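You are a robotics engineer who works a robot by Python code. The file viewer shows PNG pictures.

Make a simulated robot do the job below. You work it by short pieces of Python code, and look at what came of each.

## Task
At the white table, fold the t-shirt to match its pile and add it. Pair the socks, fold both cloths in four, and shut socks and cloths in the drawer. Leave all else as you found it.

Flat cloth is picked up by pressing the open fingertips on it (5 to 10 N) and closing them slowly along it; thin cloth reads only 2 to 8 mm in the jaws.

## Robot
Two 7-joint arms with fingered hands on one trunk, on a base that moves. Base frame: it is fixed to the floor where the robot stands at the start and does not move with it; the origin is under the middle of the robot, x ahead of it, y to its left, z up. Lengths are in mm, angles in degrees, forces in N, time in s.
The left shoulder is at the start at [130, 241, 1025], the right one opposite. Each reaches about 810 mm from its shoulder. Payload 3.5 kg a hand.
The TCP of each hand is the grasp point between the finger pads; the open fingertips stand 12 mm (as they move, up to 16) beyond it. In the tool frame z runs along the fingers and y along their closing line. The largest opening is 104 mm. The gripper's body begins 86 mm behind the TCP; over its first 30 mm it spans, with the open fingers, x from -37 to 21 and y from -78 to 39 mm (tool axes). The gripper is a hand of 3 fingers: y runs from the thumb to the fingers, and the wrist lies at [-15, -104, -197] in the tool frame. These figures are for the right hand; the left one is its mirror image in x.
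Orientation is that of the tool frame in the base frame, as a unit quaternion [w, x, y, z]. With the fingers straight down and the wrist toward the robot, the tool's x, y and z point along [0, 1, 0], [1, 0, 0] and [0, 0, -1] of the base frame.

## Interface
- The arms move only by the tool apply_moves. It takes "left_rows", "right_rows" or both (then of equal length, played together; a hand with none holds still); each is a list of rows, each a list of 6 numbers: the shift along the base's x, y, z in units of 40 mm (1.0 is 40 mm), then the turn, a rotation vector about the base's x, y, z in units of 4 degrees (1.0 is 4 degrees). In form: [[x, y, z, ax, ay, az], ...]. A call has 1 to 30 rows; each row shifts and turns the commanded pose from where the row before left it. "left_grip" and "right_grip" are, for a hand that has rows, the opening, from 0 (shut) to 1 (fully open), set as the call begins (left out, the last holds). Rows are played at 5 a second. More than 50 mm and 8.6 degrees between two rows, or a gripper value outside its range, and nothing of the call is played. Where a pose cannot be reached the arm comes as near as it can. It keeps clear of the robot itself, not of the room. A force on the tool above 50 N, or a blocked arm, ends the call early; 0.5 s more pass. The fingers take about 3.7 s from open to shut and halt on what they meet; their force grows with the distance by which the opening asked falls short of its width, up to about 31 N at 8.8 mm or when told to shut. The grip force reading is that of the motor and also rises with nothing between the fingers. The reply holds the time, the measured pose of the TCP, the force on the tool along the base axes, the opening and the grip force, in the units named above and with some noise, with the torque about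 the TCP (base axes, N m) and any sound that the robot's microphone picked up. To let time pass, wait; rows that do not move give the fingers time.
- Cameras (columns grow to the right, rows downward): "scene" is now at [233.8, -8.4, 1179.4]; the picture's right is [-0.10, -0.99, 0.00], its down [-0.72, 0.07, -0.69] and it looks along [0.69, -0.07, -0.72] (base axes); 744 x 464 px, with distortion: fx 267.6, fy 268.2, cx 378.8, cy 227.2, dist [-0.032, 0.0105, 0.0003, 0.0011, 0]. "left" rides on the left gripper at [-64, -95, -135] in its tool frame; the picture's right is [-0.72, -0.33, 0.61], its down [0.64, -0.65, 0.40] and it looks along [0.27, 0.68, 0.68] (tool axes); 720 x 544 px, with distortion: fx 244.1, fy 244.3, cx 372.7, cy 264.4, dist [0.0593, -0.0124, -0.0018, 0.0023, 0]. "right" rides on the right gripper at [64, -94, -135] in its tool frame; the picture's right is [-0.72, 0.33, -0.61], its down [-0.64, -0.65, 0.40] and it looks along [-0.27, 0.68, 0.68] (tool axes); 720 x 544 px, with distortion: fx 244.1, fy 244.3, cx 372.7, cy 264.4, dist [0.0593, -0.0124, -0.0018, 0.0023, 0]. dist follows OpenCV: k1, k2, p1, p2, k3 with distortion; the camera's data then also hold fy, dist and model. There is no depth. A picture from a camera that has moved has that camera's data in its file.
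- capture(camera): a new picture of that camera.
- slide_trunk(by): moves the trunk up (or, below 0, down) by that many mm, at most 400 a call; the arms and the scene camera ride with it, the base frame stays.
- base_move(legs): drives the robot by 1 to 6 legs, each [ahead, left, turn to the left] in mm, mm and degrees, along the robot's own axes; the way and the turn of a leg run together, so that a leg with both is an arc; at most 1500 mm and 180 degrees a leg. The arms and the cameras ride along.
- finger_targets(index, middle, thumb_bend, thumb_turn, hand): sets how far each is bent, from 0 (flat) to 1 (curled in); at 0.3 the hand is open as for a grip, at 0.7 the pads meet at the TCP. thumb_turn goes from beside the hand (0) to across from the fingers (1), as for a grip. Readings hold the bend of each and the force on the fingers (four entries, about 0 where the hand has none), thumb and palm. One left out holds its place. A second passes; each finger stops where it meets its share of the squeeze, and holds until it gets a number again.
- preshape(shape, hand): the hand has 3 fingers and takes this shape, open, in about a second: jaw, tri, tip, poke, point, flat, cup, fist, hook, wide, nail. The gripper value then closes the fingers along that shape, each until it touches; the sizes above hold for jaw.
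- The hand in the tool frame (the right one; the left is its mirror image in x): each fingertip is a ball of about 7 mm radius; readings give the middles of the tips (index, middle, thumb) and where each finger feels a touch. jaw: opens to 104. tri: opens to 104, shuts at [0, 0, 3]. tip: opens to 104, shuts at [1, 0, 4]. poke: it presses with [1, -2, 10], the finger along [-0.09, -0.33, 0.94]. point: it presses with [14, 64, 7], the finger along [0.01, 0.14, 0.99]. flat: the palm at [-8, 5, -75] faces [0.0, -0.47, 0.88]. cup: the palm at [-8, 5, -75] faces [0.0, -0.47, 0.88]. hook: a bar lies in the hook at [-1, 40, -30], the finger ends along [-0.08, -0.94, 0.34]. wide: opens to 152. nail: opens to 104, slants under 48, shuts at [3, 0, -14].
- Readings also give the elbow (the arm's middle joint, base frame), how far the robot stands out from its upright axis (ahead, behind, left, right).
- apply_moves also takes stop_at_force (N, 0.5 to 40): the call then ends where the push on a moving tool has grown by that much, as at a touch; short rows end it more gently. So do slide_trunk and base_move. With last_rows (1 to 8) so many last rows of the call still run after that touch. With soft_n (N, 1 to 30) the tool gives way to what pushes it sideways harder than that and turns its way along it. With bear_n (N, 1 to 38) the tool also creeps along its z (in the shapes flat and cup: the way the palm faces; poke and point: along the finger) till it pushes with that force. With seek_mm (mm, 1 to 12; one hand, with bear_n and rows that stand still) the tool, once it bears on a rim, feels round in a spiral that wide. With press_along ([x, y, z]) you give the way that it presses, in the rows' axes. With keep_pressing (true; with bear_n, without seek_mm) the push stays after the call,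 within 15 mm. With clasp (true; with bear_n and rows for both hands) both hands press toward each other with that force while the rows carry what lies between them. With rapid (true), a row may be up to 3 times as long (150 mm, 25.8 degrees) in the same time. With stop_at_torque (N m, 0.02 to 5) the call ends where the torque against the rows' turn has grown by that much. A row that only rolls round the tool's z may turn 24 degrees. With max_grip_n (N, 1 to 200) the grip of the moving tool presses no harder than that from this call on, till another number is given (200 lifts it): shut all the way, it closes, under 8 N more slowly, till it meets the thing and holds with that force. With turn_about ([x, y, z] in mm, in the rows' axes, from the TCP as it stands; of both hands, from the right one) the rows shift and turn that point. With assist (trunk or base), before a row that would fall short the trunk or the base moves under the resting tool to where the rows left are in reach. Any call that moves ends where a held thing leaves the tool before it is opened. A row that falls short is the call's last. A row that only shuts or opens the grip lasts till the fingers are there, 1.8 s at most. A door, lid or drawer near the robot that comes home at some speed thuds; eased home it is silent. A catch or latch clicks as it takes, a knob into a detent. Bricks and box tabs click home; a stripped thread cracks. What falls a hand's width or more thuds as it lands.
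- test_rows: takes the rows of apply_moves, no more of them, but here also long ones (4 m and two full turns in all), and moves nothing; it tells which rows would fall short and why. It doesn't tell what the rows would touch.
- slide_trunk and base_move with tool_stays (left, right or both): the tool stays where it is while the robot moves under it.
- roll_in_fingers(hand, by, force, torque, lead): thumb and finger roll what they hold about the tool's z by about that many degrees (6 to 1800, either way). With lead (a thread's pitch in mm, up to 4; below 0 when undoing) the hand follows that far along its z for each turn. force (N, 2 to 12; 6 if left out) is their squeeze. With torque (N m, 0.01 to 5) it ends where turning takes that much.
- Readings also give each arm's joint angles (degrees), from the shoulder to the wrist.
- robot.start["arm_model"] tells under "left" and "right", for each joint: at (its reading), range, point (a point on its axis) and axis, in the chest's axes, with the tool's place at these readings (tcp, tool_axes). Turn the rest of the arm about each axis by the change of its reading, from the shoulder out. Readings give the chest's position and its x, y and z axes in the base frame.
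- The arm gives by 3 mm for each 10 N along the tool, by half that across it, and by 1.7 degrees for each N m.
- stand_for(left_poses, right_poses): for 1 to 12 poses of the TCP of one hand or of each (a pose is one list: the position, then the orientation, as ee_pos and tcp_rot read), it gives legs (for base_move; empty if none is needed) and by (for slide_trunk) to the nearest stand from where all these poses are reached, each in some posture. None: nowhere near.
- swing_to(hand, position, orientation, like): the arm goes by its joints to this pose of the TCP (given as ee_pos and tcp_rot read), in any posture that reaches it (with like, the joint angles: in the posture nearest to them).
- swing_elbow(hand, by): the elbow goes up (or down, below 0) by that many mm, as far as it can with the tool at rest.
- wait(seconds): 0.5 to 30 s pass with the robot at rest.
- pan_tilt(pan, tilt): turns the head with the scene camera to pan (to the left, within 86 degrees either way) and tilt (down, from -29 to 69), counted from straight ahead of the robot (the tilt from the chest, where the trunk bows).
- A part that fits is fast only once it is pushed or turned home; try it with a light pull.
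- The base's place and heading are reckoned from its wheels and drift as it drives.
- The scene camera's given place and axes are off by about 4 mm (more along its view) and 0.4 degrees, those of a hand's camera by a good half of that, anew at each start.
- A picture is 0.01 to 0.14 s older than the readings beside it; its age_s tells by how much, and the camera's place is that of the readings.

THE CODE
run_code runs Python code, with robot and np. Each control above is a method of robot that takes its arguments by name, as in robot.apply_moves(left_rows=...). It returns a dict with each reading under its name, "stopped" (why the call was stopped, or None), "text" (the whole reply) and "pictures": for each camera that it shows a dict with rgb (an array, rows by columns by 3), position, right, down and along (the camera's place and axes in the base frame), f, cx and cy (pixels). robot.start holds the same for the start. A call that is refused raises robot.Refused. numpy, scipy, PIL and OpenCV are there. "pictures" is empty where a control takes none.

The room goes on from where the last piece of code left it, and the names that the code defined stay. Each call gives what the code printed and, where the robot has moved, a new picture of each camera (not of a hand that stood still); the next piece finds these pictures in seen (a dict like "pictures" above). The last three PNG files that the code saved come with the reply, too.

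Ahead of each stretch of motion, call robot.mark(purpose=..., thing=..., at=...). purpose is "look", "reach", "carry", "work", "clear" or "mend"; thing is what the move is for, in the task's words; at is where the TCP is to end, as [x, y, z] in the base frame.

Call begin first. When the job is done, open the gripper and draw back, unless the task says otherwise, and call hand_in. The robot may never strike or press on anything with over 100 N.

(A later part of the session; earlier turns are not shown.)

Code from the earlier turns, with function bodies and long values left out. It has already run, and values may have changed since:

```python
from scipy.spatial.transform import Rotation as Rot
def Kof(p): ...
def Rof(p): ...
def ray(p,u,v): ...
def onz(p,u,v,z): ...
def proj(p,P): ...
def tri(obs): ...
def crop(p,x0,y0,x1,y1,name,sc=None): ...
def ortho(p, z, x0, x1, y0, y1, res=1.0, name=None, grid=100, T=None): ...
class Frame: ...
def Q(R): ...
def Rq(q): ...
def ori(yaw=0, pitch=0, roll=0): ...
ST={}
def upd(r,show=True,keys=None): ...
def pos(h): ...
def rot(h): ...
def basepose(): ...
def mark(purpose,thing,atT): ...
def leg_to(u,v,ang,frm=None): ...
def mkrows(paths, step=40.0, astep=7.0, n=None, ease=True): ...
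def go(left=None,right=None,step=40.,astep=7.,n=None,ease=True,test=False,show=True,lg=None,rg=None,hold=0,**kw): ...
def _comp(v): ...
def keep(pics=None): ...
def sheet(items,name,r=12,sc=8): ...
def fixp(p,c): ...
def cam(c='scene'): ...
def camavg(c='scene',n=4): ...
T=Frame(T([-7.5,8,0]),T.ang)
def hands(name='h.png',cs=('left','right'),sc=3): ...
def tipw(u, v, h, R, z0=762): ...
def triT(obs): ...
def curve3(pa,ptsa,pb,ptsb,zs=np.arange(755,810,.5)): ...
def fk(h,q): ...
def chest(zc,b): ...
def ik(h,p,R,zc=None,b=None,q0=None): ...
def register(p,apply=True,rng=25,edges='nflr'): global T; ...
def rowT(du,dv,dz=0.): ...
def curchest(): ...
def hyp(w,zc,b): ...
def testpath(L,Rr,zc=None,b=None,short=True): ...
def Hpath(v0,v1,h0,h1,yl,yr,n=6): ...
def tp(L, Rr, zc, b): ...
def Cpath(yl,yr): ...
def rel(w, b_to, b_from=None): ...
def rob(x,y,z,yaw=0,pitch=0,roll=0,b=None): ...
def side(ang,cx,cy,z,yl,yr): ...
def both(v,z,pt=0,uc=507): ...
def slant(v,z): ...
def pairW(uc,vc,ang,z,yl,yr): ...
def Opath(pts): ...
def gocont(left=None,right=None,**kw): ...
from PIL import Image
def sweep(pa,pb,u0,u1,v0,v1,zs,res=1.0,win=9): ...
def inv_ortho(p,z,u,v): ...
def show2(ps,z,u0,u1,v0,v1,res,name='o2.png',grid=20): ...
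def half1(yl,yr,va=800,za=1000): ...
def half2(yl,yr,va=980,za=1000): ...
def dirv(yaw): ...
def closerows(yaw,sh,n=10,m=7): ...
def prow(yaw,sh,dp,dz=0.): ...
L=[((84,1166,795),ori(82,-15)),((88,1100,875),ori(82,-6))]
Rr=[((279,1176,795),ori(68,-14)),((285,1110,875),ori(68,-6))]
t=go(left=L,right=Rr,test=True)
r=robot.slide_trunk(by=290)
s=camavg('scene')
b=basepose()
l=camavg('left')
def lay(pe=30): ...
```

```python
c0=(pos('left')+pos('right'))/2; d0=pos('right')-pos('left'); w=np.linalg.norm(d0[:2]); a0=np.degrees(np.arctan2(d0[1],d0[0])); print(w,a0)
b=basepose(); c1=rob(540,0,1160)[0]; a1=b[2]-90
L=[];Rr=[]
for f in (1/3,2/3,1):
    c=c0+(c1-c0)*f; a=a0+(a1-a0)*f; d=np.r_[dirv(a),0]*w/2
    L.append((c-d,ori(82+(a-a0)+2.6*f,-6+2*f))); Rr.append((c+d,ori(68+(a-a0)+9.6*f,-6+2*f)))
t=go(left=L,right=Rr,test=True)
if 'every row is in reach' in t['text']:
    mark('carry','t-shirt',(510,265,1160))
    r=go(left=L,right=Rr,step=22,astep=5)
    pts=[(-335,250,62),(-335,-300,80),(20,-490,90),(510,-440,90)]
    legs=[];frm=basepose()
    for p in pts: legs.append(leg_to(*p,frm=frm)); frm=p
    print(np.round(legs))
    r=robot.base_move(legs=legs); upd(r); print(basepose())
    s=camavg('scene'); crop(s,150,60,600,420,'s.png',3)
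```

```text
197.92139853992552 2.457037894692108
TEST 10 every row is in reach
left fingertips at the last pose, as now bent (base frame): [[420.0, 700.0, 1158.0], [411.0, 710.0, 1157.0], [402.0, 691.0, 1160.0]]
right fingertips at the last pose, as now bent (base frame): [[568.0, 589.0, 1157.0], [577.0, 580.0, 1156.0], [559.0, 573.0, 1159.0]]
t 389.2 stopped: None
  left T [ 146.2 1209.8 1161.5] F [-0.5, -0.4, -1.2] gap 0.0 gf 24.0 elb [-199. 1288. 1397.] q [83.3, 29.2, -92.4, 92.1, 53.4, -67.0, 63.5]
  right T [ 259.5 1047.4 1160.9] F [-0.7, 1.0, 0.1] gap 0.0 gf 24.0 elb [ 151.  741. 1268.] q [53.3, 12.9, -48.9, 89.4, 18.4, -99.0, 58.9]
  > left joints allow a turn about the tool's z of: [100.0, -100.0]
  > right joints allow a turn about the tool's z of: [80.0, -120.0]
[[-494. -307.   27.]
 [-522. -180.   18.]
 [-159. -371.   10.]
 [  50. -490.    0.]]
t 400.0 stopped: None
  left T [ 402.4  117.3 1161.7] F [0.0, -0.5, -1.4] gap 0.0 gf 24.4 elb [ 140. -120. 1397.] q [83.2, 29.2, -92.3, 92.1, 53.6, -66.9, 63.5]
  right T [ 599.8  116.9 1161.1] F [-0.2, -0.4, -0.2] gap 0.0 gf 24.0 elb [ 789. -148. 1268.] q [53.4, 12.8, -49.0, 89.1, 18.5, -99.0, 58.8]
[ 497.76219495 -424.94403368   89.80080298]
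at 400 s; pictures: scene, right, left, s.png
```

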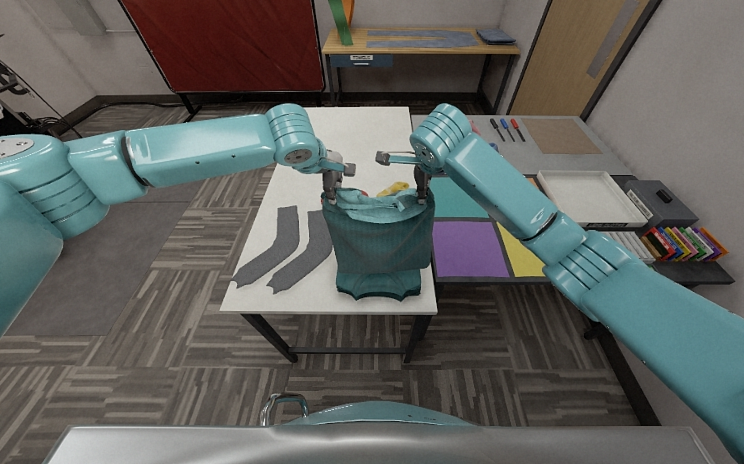

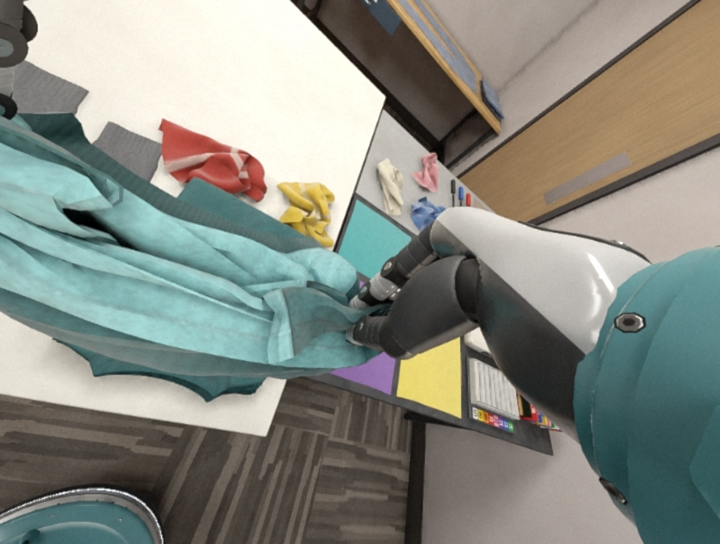

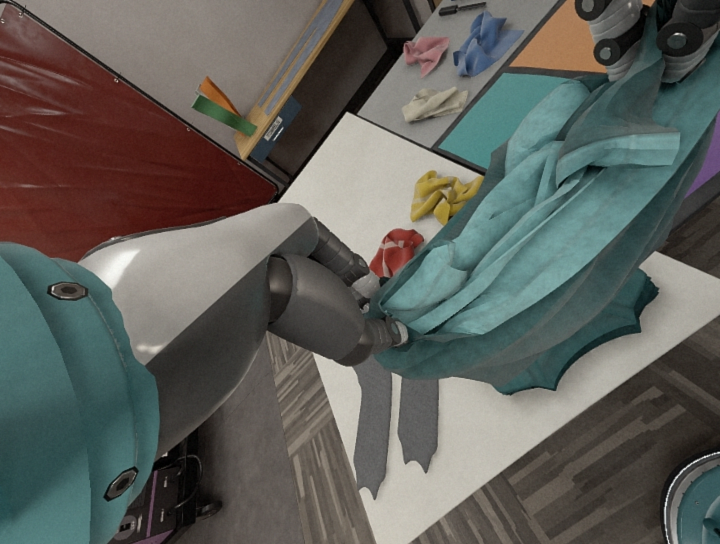

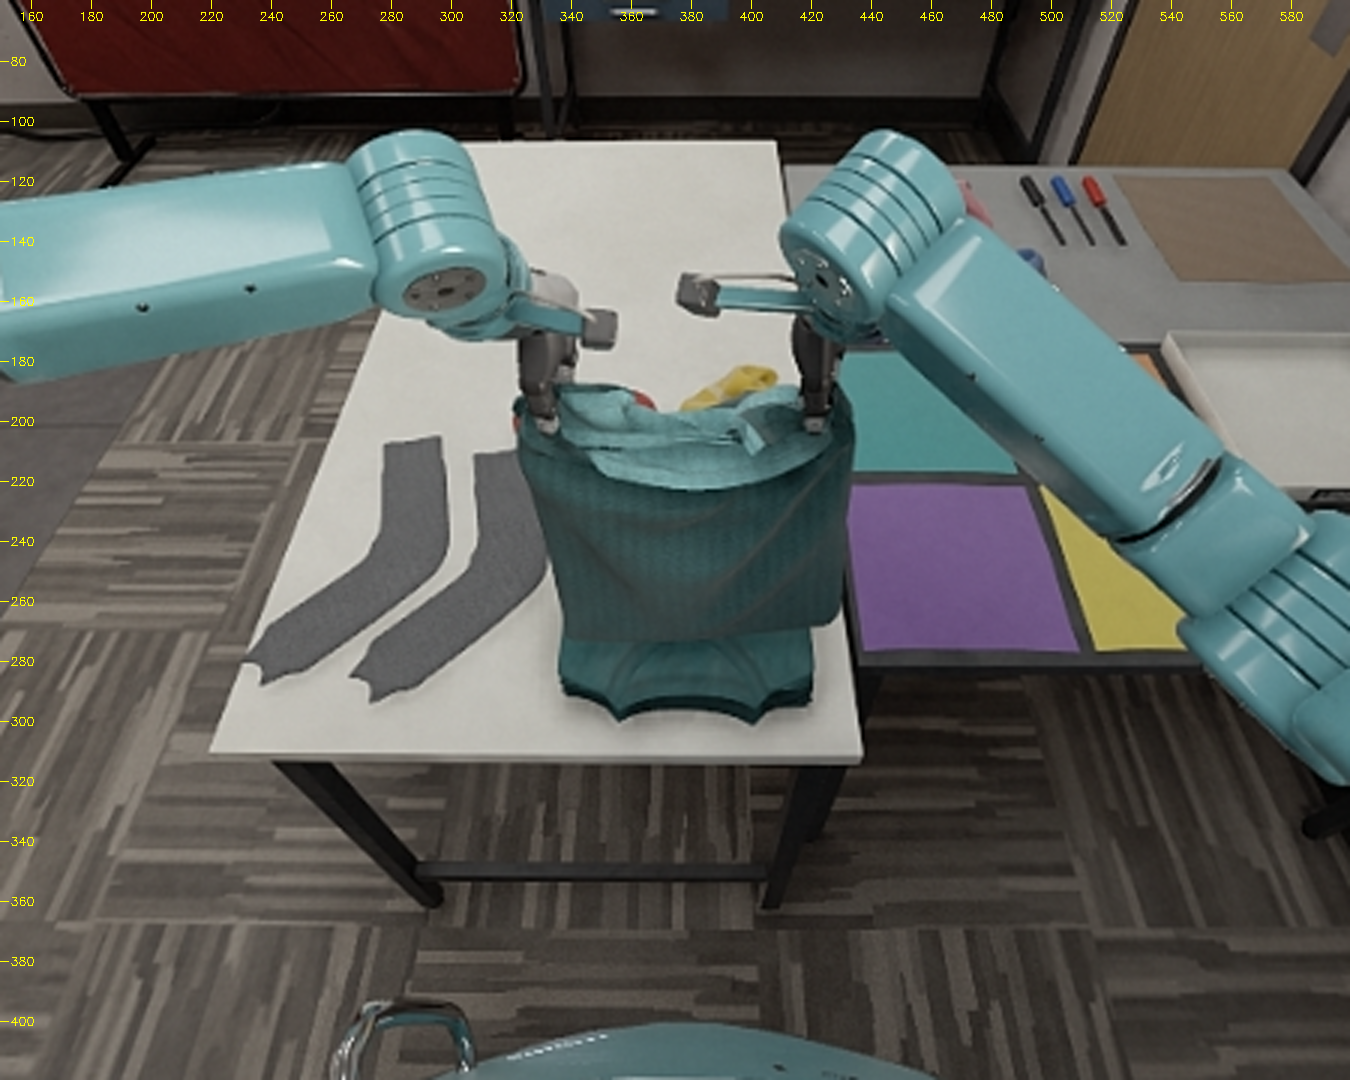

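```python
register(s,rng=40); register(s); print(basepose(),pos('left'),pos('right'))
ortho(s,808,-30,760,-60,700,0.7,'o.png',T=T,grid=50)
def onv(p,px,py,v):
    o=T.inv(p['position']); d=T.inv(np.array(p['position'])+ray(p,px,py))-o
    return (o+d*(v-o[1])/d[1]).round(1)
for v in (pos('left')[1]-40,pos('left')[1]-15):
    print(v,[onv(s,*q,v) for q in [(337,272),(360,273),(385,272),(410,269),(428,267)]])
crop(s,310,170,450,310,'s.png',7)
```

```text
reg [-5.59  9.31 -0.36] {'n': (27, -0.1), 'f': (33, 0.4), 'l': (32, 4.0), 'r': (31, 0.8)}
reg [-0.04  0.   -0.01] {'n': (30, -0.4), 'f': (29, -0.5), 'l': (32, 4.0), 'r': (33, 0.5)}
[ 510.49574459 -433.22873111   90.16806021] [ 411.66531841  108.40656765 1161.7       ] [ 609.07533547  109.23431303 1161.1       ]
68.4065676456734 [array([389.4,  68.4, 888.6]), array([457.2,  68.4, 883.4]), array([531.3,  68.4, 889.9]), array([603.5,  68.4, 907.4]), array([654. ,  68.4, 918.7])]
93.4065676456734 [array([381.5,  93.4, 845.3]), array([453.6,  93.4, 839.8]), array([532.3,  93.4, 846.7]), array([609. ,  93.4, 865.3]), array([662.7,  93.4, 877.4])]
at 400 s; pictures: o.png, s.png
```

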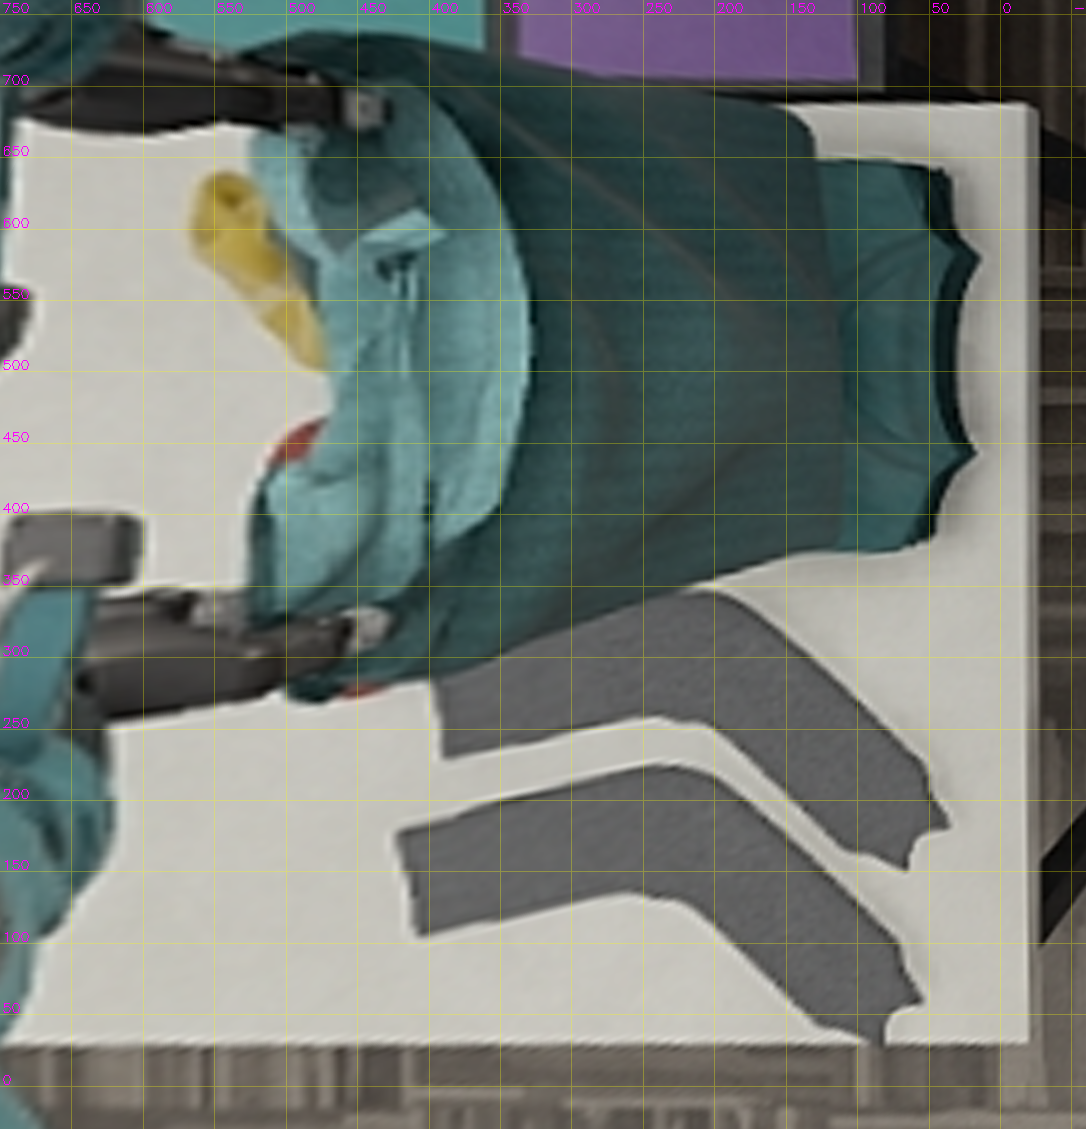

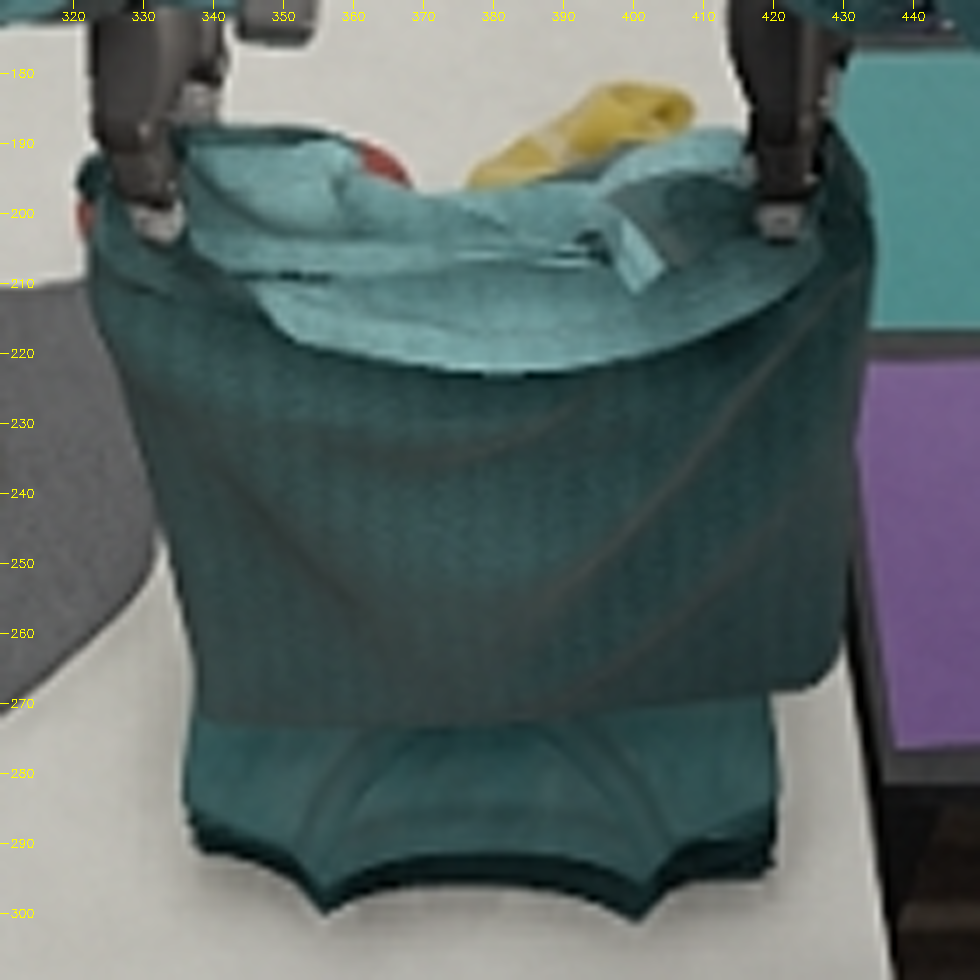

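```python
mark('carry','t-shirt',(608,420,1100))
r=robot.base_move(legs=[leg_to(510,-262,90)]); upd(r)
r=robot.slide_trunk(by=-140,tool_stays='both'); upd(r)
s=camavg('scene'); register(s); print(basepose(),pos('left'),pos('right'),ST['chest position'])
L=[((409,350,1145),ori(82,-2)),((408,415,1108),ori(82,0))]; Rr=[((606,352,1140),ori(75,-2)),((606,417,1097),ori(75,0))]
t=go(left=L,right=Rr,test=True)
if 'every row is in reach' in t['text']:
    r=go(left=L,right=Rr,step=18,hold=2)
    s=camavg('scene'); l=camavg('left'); r1=camavg('right'); crop(s,280,100,480,330,'s.png',5)
```

```text
t 402.4 stopped: None
  left T [ 412.7  280.3 1162.1] F [0.1, -0.6, -1.2] gap 0.0 gf 24.0 elb [ 151.   43. 1397.] q [83.2, 29.2, -92.3, 92.1, 53.6, -66.9, 63.5]
  right T [ 610.1  280.7 1161.4] F [-0.2, -0.9, 0.4] gap 0.0 gf 24.2 elb [ 799.   17. 1268.] q [53.4, 12.8, -49.0, 89.1, 18.5, -99.0, 58.8]
t 405.1 stopped: None
  left T [ 412.4  280.7 1163. ] F [0.2, -0.4, -1.4] gap 0.0 gf 24.0 elb [ 143.   59. 1324.] q [99.2, 30.9, -84.0, 97.3, 67.2, -80.8, 59.9]
  right T [ 610.   281.2 1161.5] F [-1.3, -0.1, 0.2] gap 0.0 gf 24.0 elb [ 802.   73. 1208.] q [73.1, 13.2, -47.6, 94.3, 31.8, -115.3, 61.3]
reg [-0.03 -0.59 -0.04] {'n': (47, -0.7), 'f': (23, -2.7), 'l': (21, 9.7), 'r': (21, 0.4)}
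[ 510.70018586 -257.85191556   90.00863457] [ 412.73561392  281.3343905  1163.        ] [ 610.3422677  281.9263218 1161.5      ] [1188.5, -555.5, 1296.9]
TEST 5 every row is in reach
left fingertips at the last pose, as now bent (base frame): [[900.0, 36.0, 1103.0], [888.0, 33.0, 1102.0], [897.0, 17.0, 1104.0]]
right fingertips at the last pose, as now bent (base frame): [[1077.0, 92.0, 1094.0], [1089.0, 95.0, 1092.0], [1086.0, 77.0, 1093.0]]
t 408.3 stopped: None
  left T [ 408.3  415.2 1106.6] F [0.6, -0.6, -1.1] gap 0.0 gf 24.0 elb [ 219.   86. 1289.] q [92.4, 15.7, -84.2, 56.8, 64.5, -63.4, 37.2]
  right T [ 606.4  417.6 1096.5] F [-0.6, -0.3, -0.1] gap 0.0 gf 24.2 elb [ 750.   86. 1241.] q [81.1, 3.8, -59.1, 50.9, 30.4, -81.7, 53.4]
  > left_mean force: [-0.05, -0.53, -1.13]
  > right_mean force: [-0.75, -0.69, -0.04]
  > left joints allow a turn about the tool's z of: [40.0, -50.0]
  > right joints allow a turn about the tool's z of: [20.0, -60.0]
at 409 s; pictures: scene, right, left, s.png
```

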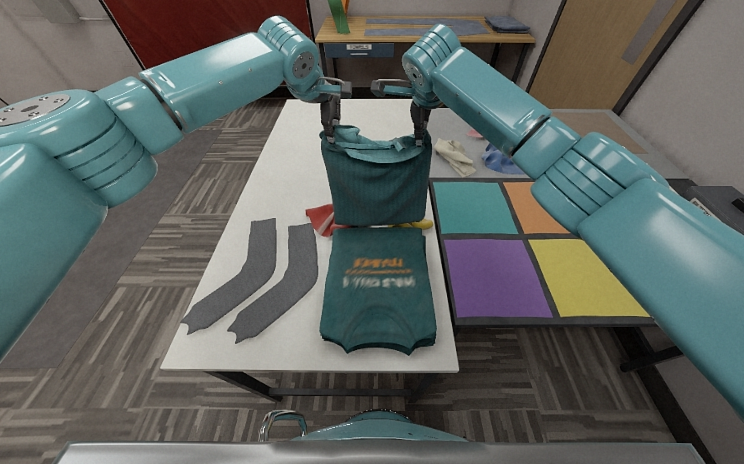

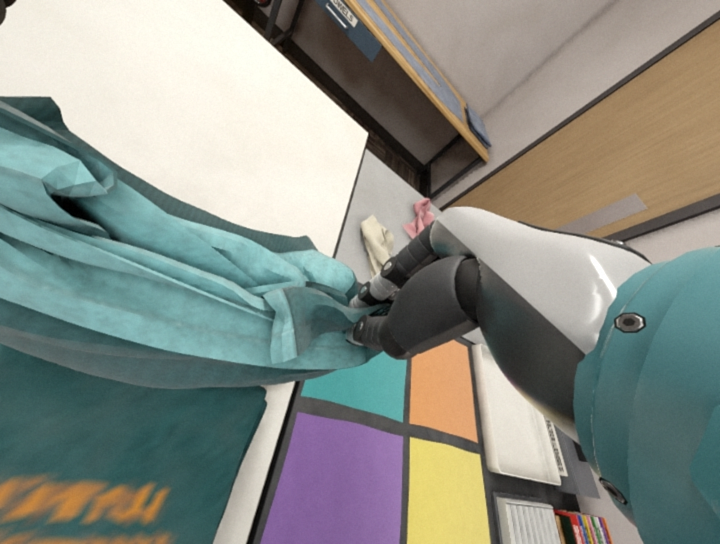

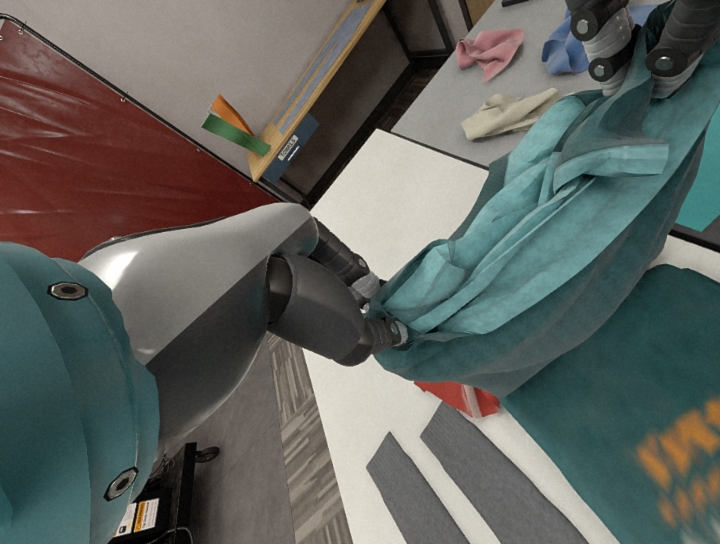

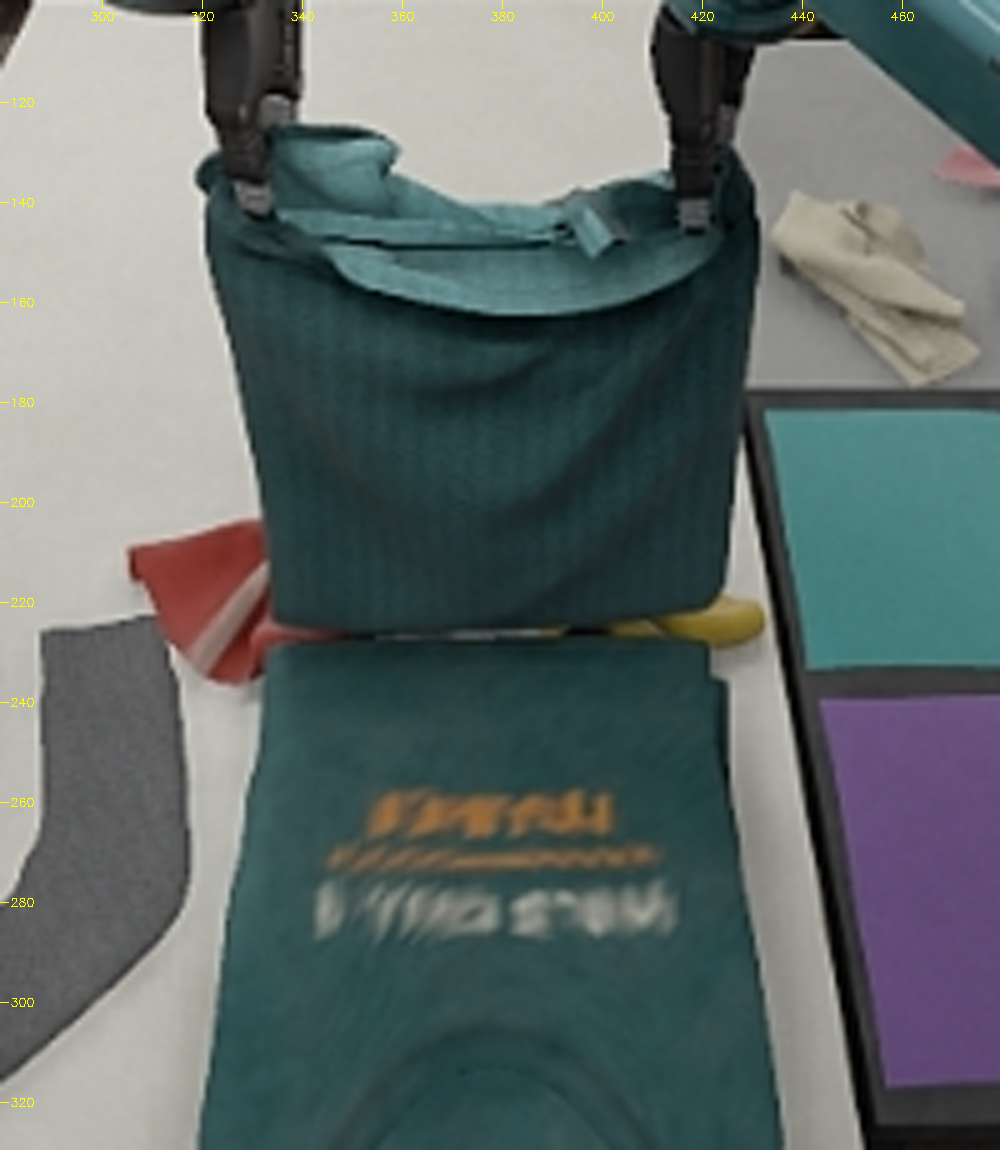

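```python
for q in [(333,229),(380,228),(421,229),(355,351),(410,353),(320,333),(436,334)]:
    print(q,T.inv(onz(s,*q,809)).round(1))
print('near bottom',triT([(s,335,223),(l,503,396)]),'far bottom',triT([(s,423,219),(l,664,245)]),triT([(s,423,219),(r1,287,383)]))
for v in (375,390): print(v,[onv(s,*q,v) for q in [(335,224),(360,226),(380,226),(400,224),(423,220)]])
s_pile=s
```

```text
(333, 229) [373.9 379.2 809. ]
(380, 228) [517.1 383.4 809. ]
(421, 229) [641.9 379.7 809. ]
(355, 351) [461.4  29.9 809. ]
(410, 353) [583.6  26.1 809. ]
(320, 333) [377.9  68.7 809. ]
(436, 334) [646.5  67.4 809. ]
near bottom (array([384.7, 380.6, 835.4]), [1.4, 1.4]) far bottom (array([647. , 398.4, 834.1]), [0.3, 0.3]) (array([653.6, 402.5, 832.7]), [6.6, 6.6])
375 [array([384.1, 375. , 837.5]), array([457.6, 375. , 828.4]), array([517.1, 375. , 828.6]), array([576. , 375. , 837.9]), array([641.6, 375. , 856. ])]
390 [array([380.2, 390. , 819.8]), array([455.8, 390. , 810.4]), array([517.1, 390. , 810.6]), array([577.8, 390. , 820.2]), array([645.3, 390. , 838.8])]
at 409 s; pictures: none, as the robot has not moved
```

```python
L=[((406,406,1086),ori(82,2)),((406,345,1056),ori(83,8)),((407,272,988),ori(84,17)),((408,202,914),ori(85,27)),((409,140,856),ori(86,35))]
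Rr=[((604,400,1078),ori(75,2)),((604,342,1050),ori(76,8)),((605,272,985),ori(77,17)),((606,203,912),ori(78,27)),((607,142,856),ori(80,35))]
t=go(left=L,right=Rr,test=True)
if 'every row is in reach' in t['text']:
    mark('carry','t-shirt',Rr[-1][0])
    r=go(left=L,right=Rr,step=20)
    s=camavg('scene'); l=camavg('left'); r1=camavg('right'); crop(s,280,190,480,400,'s.png',5)
    ortho(s,825,300,720,-20,480,0.45,'o.png',T=T,grid=50)
```

```text
TEST 12 every row is in reach
left fingertips at the last pose, as now bent (base frame): [[982.0, -225.0, 854.0], [969.0, -227.0, 854.0], [980.0, -241.0, 845.0]]
right fingertips at the last pose, as now bent (base frame): [[1159.0, -170.0, 854.0], [1171.0, -165.0, 854.0], [1169.0, -180.0, 844.0]]
t 414.1 stopped: None
  left T [408.8 140.1 855.7] F [-1.2, 0.4, -0.5] gap 0.0 gf 24.1 elb [ 130.  -45. 1086.] q [44.8, 33.3, -110.0, 108.7, -42.0, -85.0, 112.0]
  right T [605.9 141.8 855.9] F [-0.8, -1.1, -0.1] gap 0.0 gf 24.3 elb [ 852.  -63. 1049.] q [36.0, 24.2, -98.6, 103.2, -40.2, -96.1, 106.7]
  > left joints allow a turn about the tool's z of: [110.0, -140.0]
  > right joints allow a turn about the tool's z of: [90.0, -130.0]
at 414 s; pictures: scene, right, left, s.png, o.png
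```

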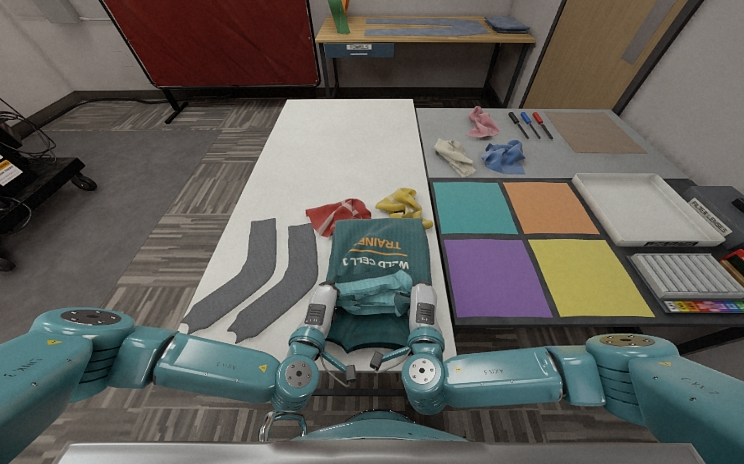

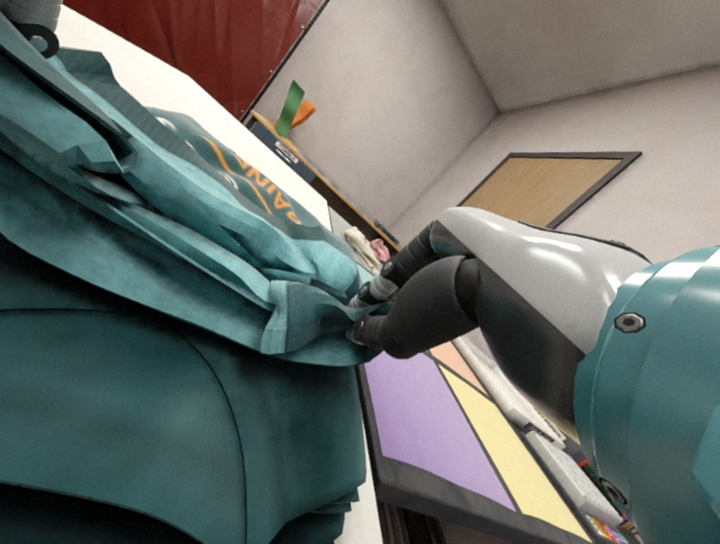

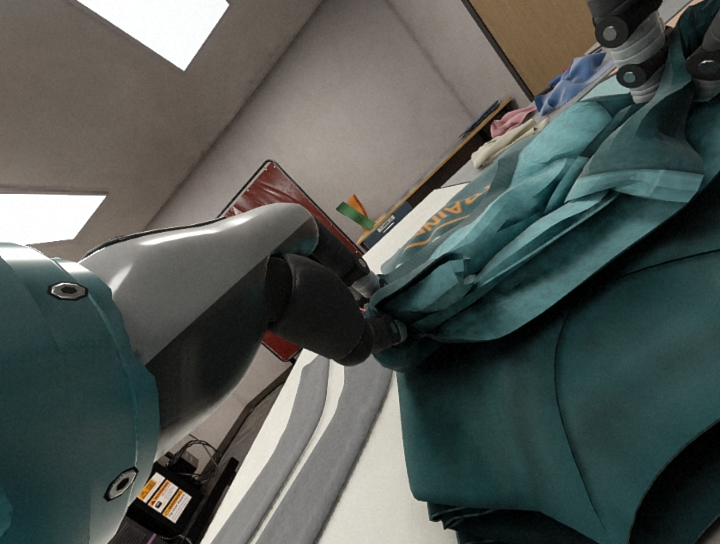

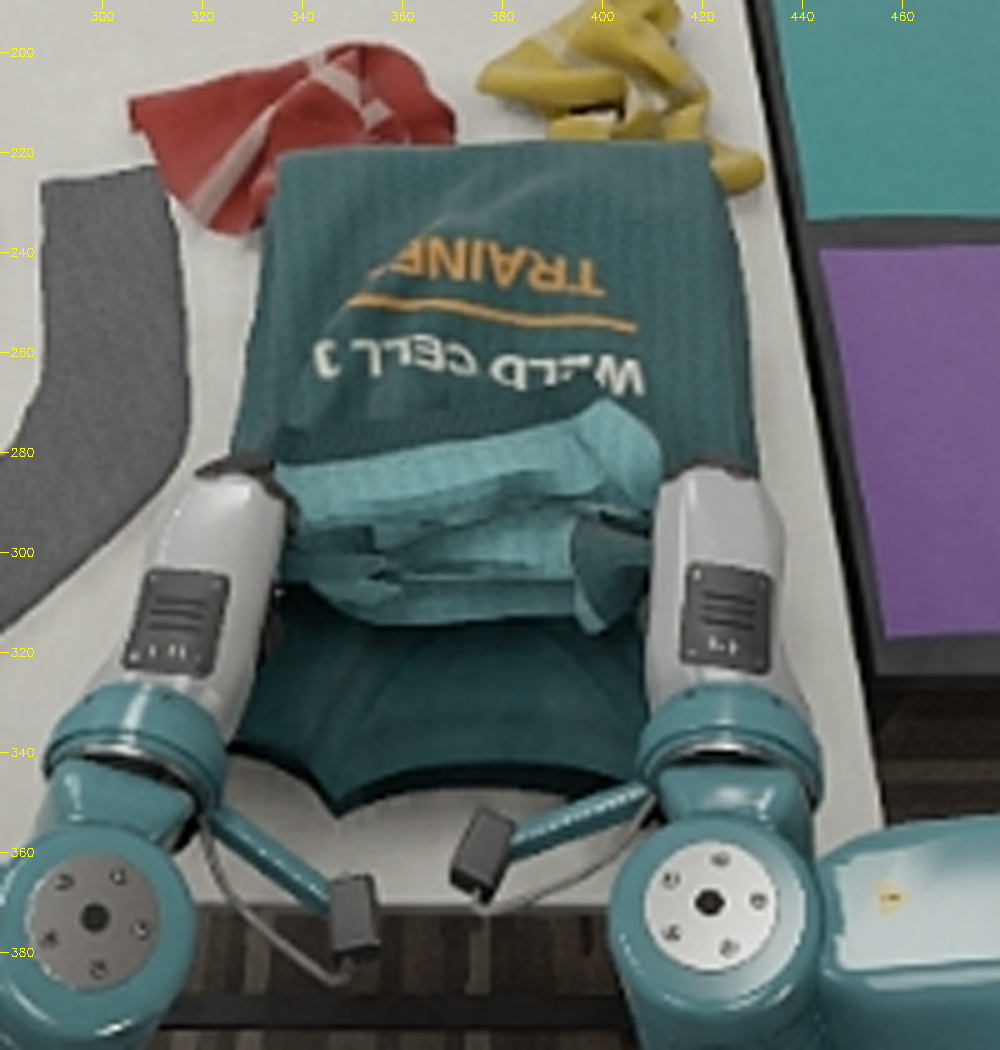

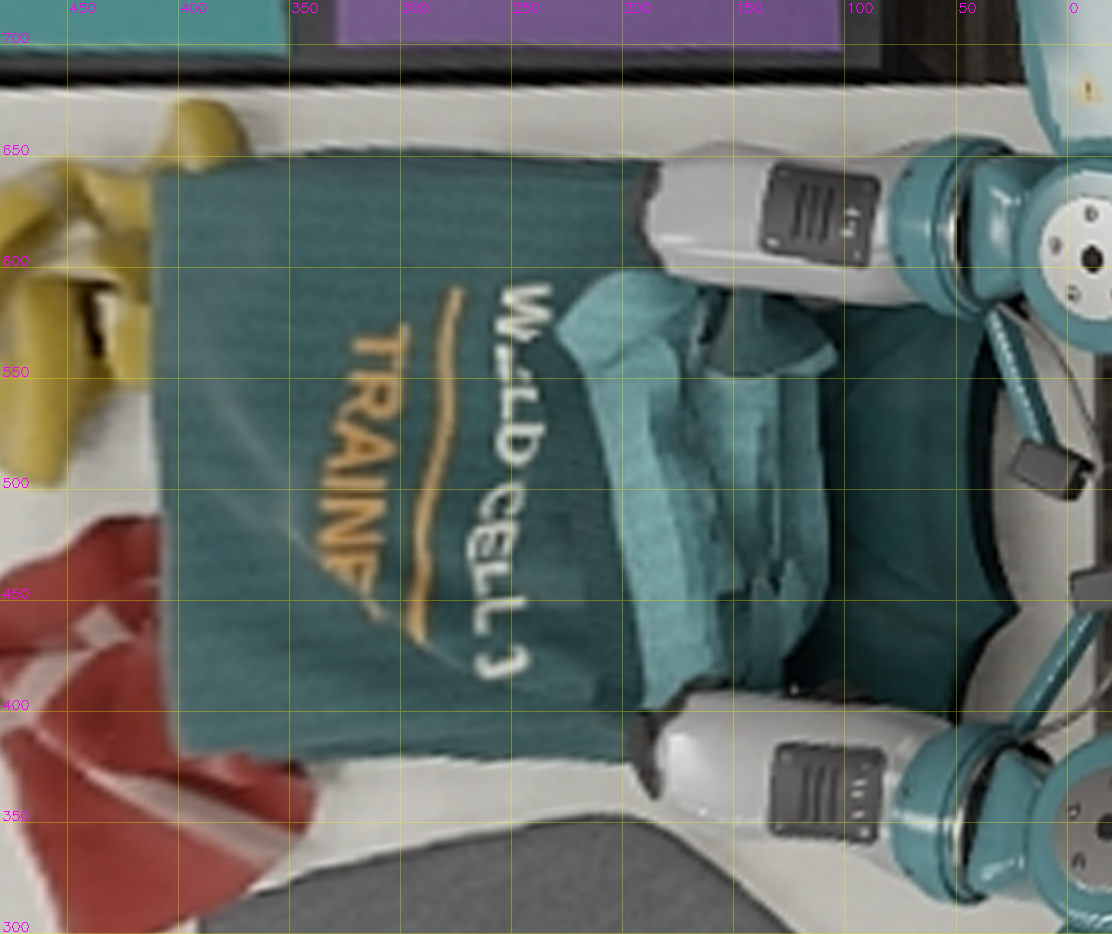

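```python
L=[((408,124,849),ori(86,30))]; Rr=[((605,124,849),ori(80,30))]
L2=[((407,118,848),ori(86,18))]; R2=[((606,118,848),ori(80,18))]
L3=[((405,85,846),ori(84,10)),((403,48,844),ori(82,6))]; R3=[((608,85,846),ori(84,10)),((610,48,844),ori(88,6))]
t=go(left=L+L2+L3,right=Rr+R2+R3,test=True)
if 'every row is in reach' in t['text']:
    r=go(left=L,right=Rr,n=3,show=False)
    mark('clear','t-shirt',R3[-1][0])
    r=gocont(left=L2,right=R2,n=5,lg=0.3,rg=0.3)
    r=gocont(left=L3,right=R3,step=14)
    s=camavg('scene'); l=camavg('left'); r1=camavg('right'); crop(s,280,190,480,400,'s.png',5)
    ortho(s,835,300,720,-20,480,0.45,'o.png',T=T,grid=50)
```

```text
TEST 6 every row is in reach
left fingertips at the last pose, as now bent (base frame): [[1004.0, -316.0, 841.0], [992.0, -317.0, 840.0], [1001.0, -334.0, 840.0]]
right fingertips at the last pose, as now bent (base frame): [[1191.0, -259.0, 840.0], [1202.0, -253.0, 839.0], [1203.0, -272.0, 840.0]]
t 416.7 stopped: None
  left T [407.4 117.3 847.7] F [-0.5, -0.5, -0.6] gap 29.5 gf 5.6 elb [ 119.  -36. 1102.] q [48.2, 35.9, -105.9, 116.8, -20.2, -81.6, 103.4]
  right T [605.6 118.  847.7] F [0.1, -1.1, 0.9] gap 32.0 gf 0.0 elb [ 867.  -65. 1054.] q [35.8, 27.3, -91.8, 111.8, -23.0, -93.7, 99.3]
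  > left joints allow a turn about the tool's z of: [340.0, -90.0]
  > right joints allow a turn about the tool's z of: [70.0, -110.0]
t 418.4 stopped: stopped in row 7 (left hand): the held thing left the tool; the commanded pose is now the measured one
  left T [403.3  54.1 844.5] F [-0.3, 0.2, -0.5] gap 32.0 gf 0.0 elb [ 104.  -44. 1108.] q [48.1, 39.1, -107.9, 125.5, -11.9, -82.4, 98.8]
  right T [609.8  53.9 844.6] F [-0.6, -0.1, 0.2] gap 32.0 gf 0.0 elb [ 895.  -77. 1062.] q [34.3, 33.1, -93.2, 122.6, -14.8, -92.5, 94.7]
  > left joints allow a turn about the tool's z of: [90.0, -50.0]
  > right joints allow a turn about the tool's z of: [60.0, -100.0]
  > stopped in row 7 (left hand): the held thing left the tool; the commanded pose is now the measured one
t 419.3 stopped: None
  left T [403.1  48.3 844.4] F [-0.3, 0.4, -0.5] gap 32.8 gf 0.1 elb [ 104.  -45. 1107.] q [47.7, 39.3, -107.9, 126.2, -11.6, -82.8, 98.7]
  right T [610.2  48.4 844.1] F [0.2, 0.1, -0.1] gap 32.0 gf 0.0 elb [ 899.  -80. 1063.] q [34.0, 34.0, -93.5, 123.5, -14.8, -91.6, 94.5]
  > left joints allow a turn about the tool's z of: [90.0, -50.0]
  > right joints allow a turn about the tool's z of: [60.0, -100.0]
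at 419 s; pictures: scene, right, left, s.png, o.png
```

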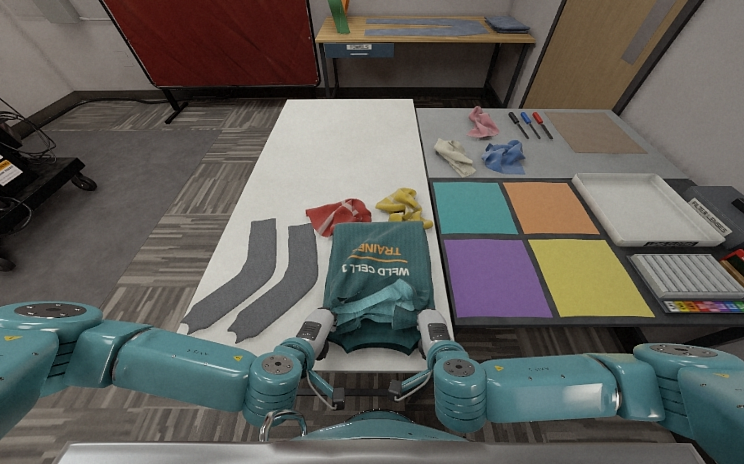

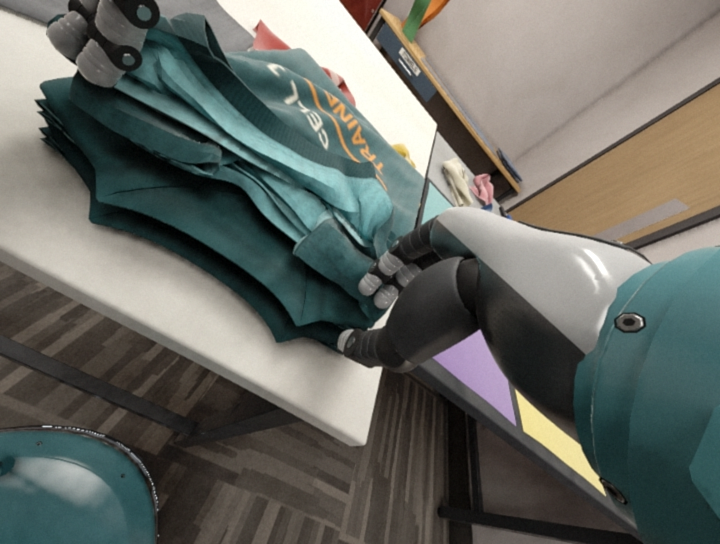

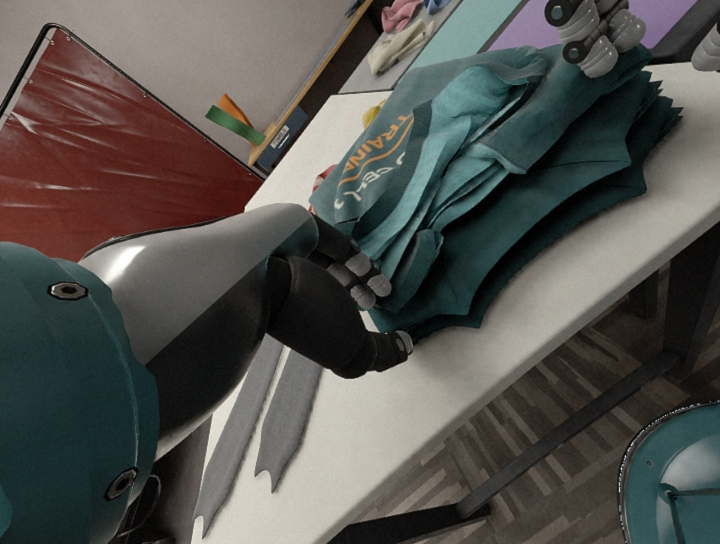

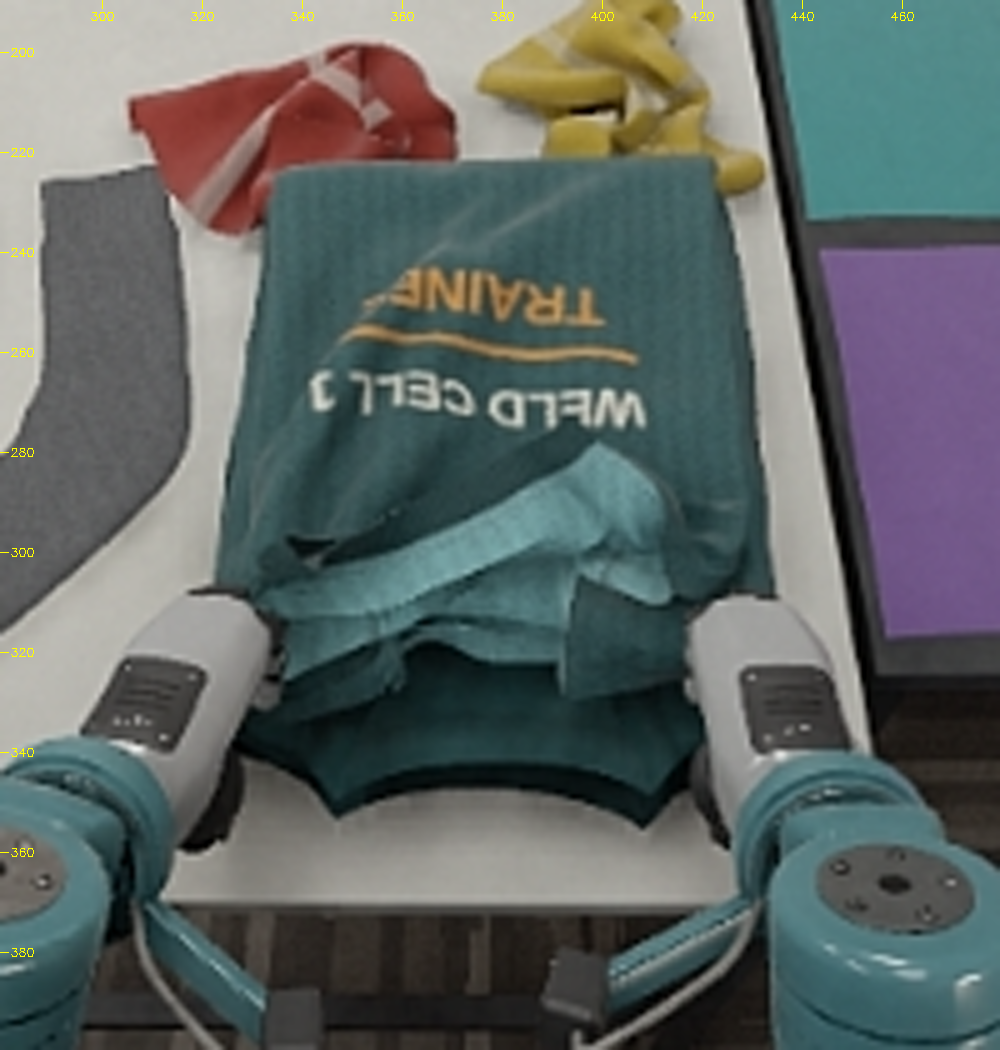

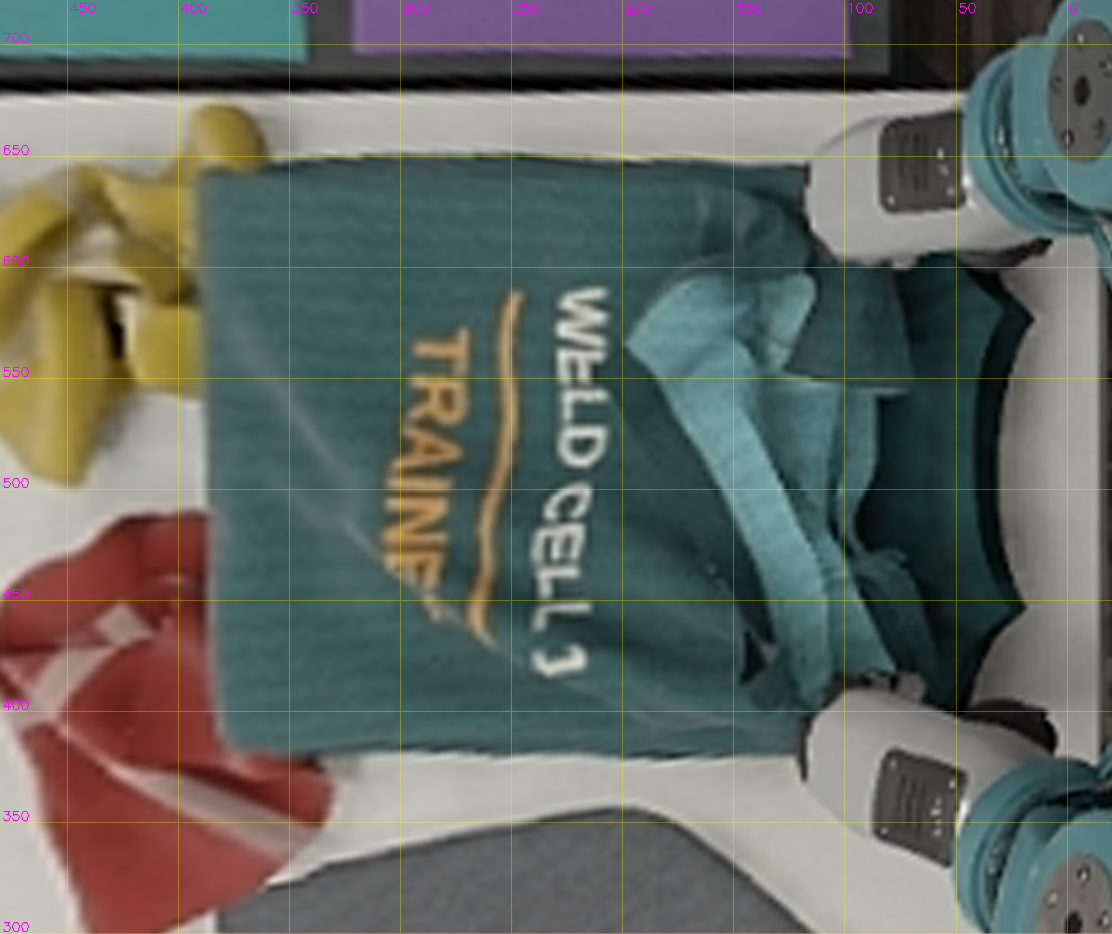

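```python
l_a,r_a=l,r1
L=[((402,50,880),ori(78,4)),((420,125,900),ori(68,0))]; Rr=[((610,50,880),ori(96,4)),((585,165,900),ori(110,0))]
t=go(left=L,right=Rr,test=True)
if 'every row is in reach' in t['text']:
    mark('reach','t-shirt',Rr[-1][0])
    r=gocont(left=L,right=Rr,step=30,lg=0.36,rg=0.36)
    s=camavg('scene'); l=camavg('left'); r1=camavg('right')
    Image.fromarray(np.hstack([ortho(p,838,350,670,30,260,0.45,T=T,grid=20) for p in (l,r1,s)])).save('o.png')
    crop(l,380,60,700,420,'l.png',3); crop(r1,40,60,400,420,'r.png',3)
```

```text
TEST 6 every row is in reach
left fingertips at the last pose, as now bent (base frame): [[1000.0, -221.0, 896.0], [984.0, -218.0, 896.0], [991.0, -265.0, 898.0]]
right fingertips at the last pose, as now bent (base frame): [[1119.0, -141.0, 896.0], [1133.0, -130.0, 896.0], [1152.0, -174.0, 897.0]]
t 421.2 stopped: None
  left T [419.5 125.2 900.2] F [-0.1, -0.8, -0.7] gap 36.4 gf 0.1 elb [  99.    5. 1174.] q [66.3, 40.4, -102.3, 122.7, 18.3, -66.0, 78.4]
  right T [585.  164.9 900.5] F [0.3, -0.2, 0.0] gap 37.8 gf 0.0 elb [ 902.   -3. 1132.] q [55.7, 34.7, -85.8, 113.7, 20.9, -68.9, 66.5]
  > left joints allow a turn about the tool's z of: [50.0, -100.0]
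  > right joints allow a turn about the tool's z of: [120.0, -50.0]
at 421 s; pictures: scene, right, left, o.png, l.png, r.png
```

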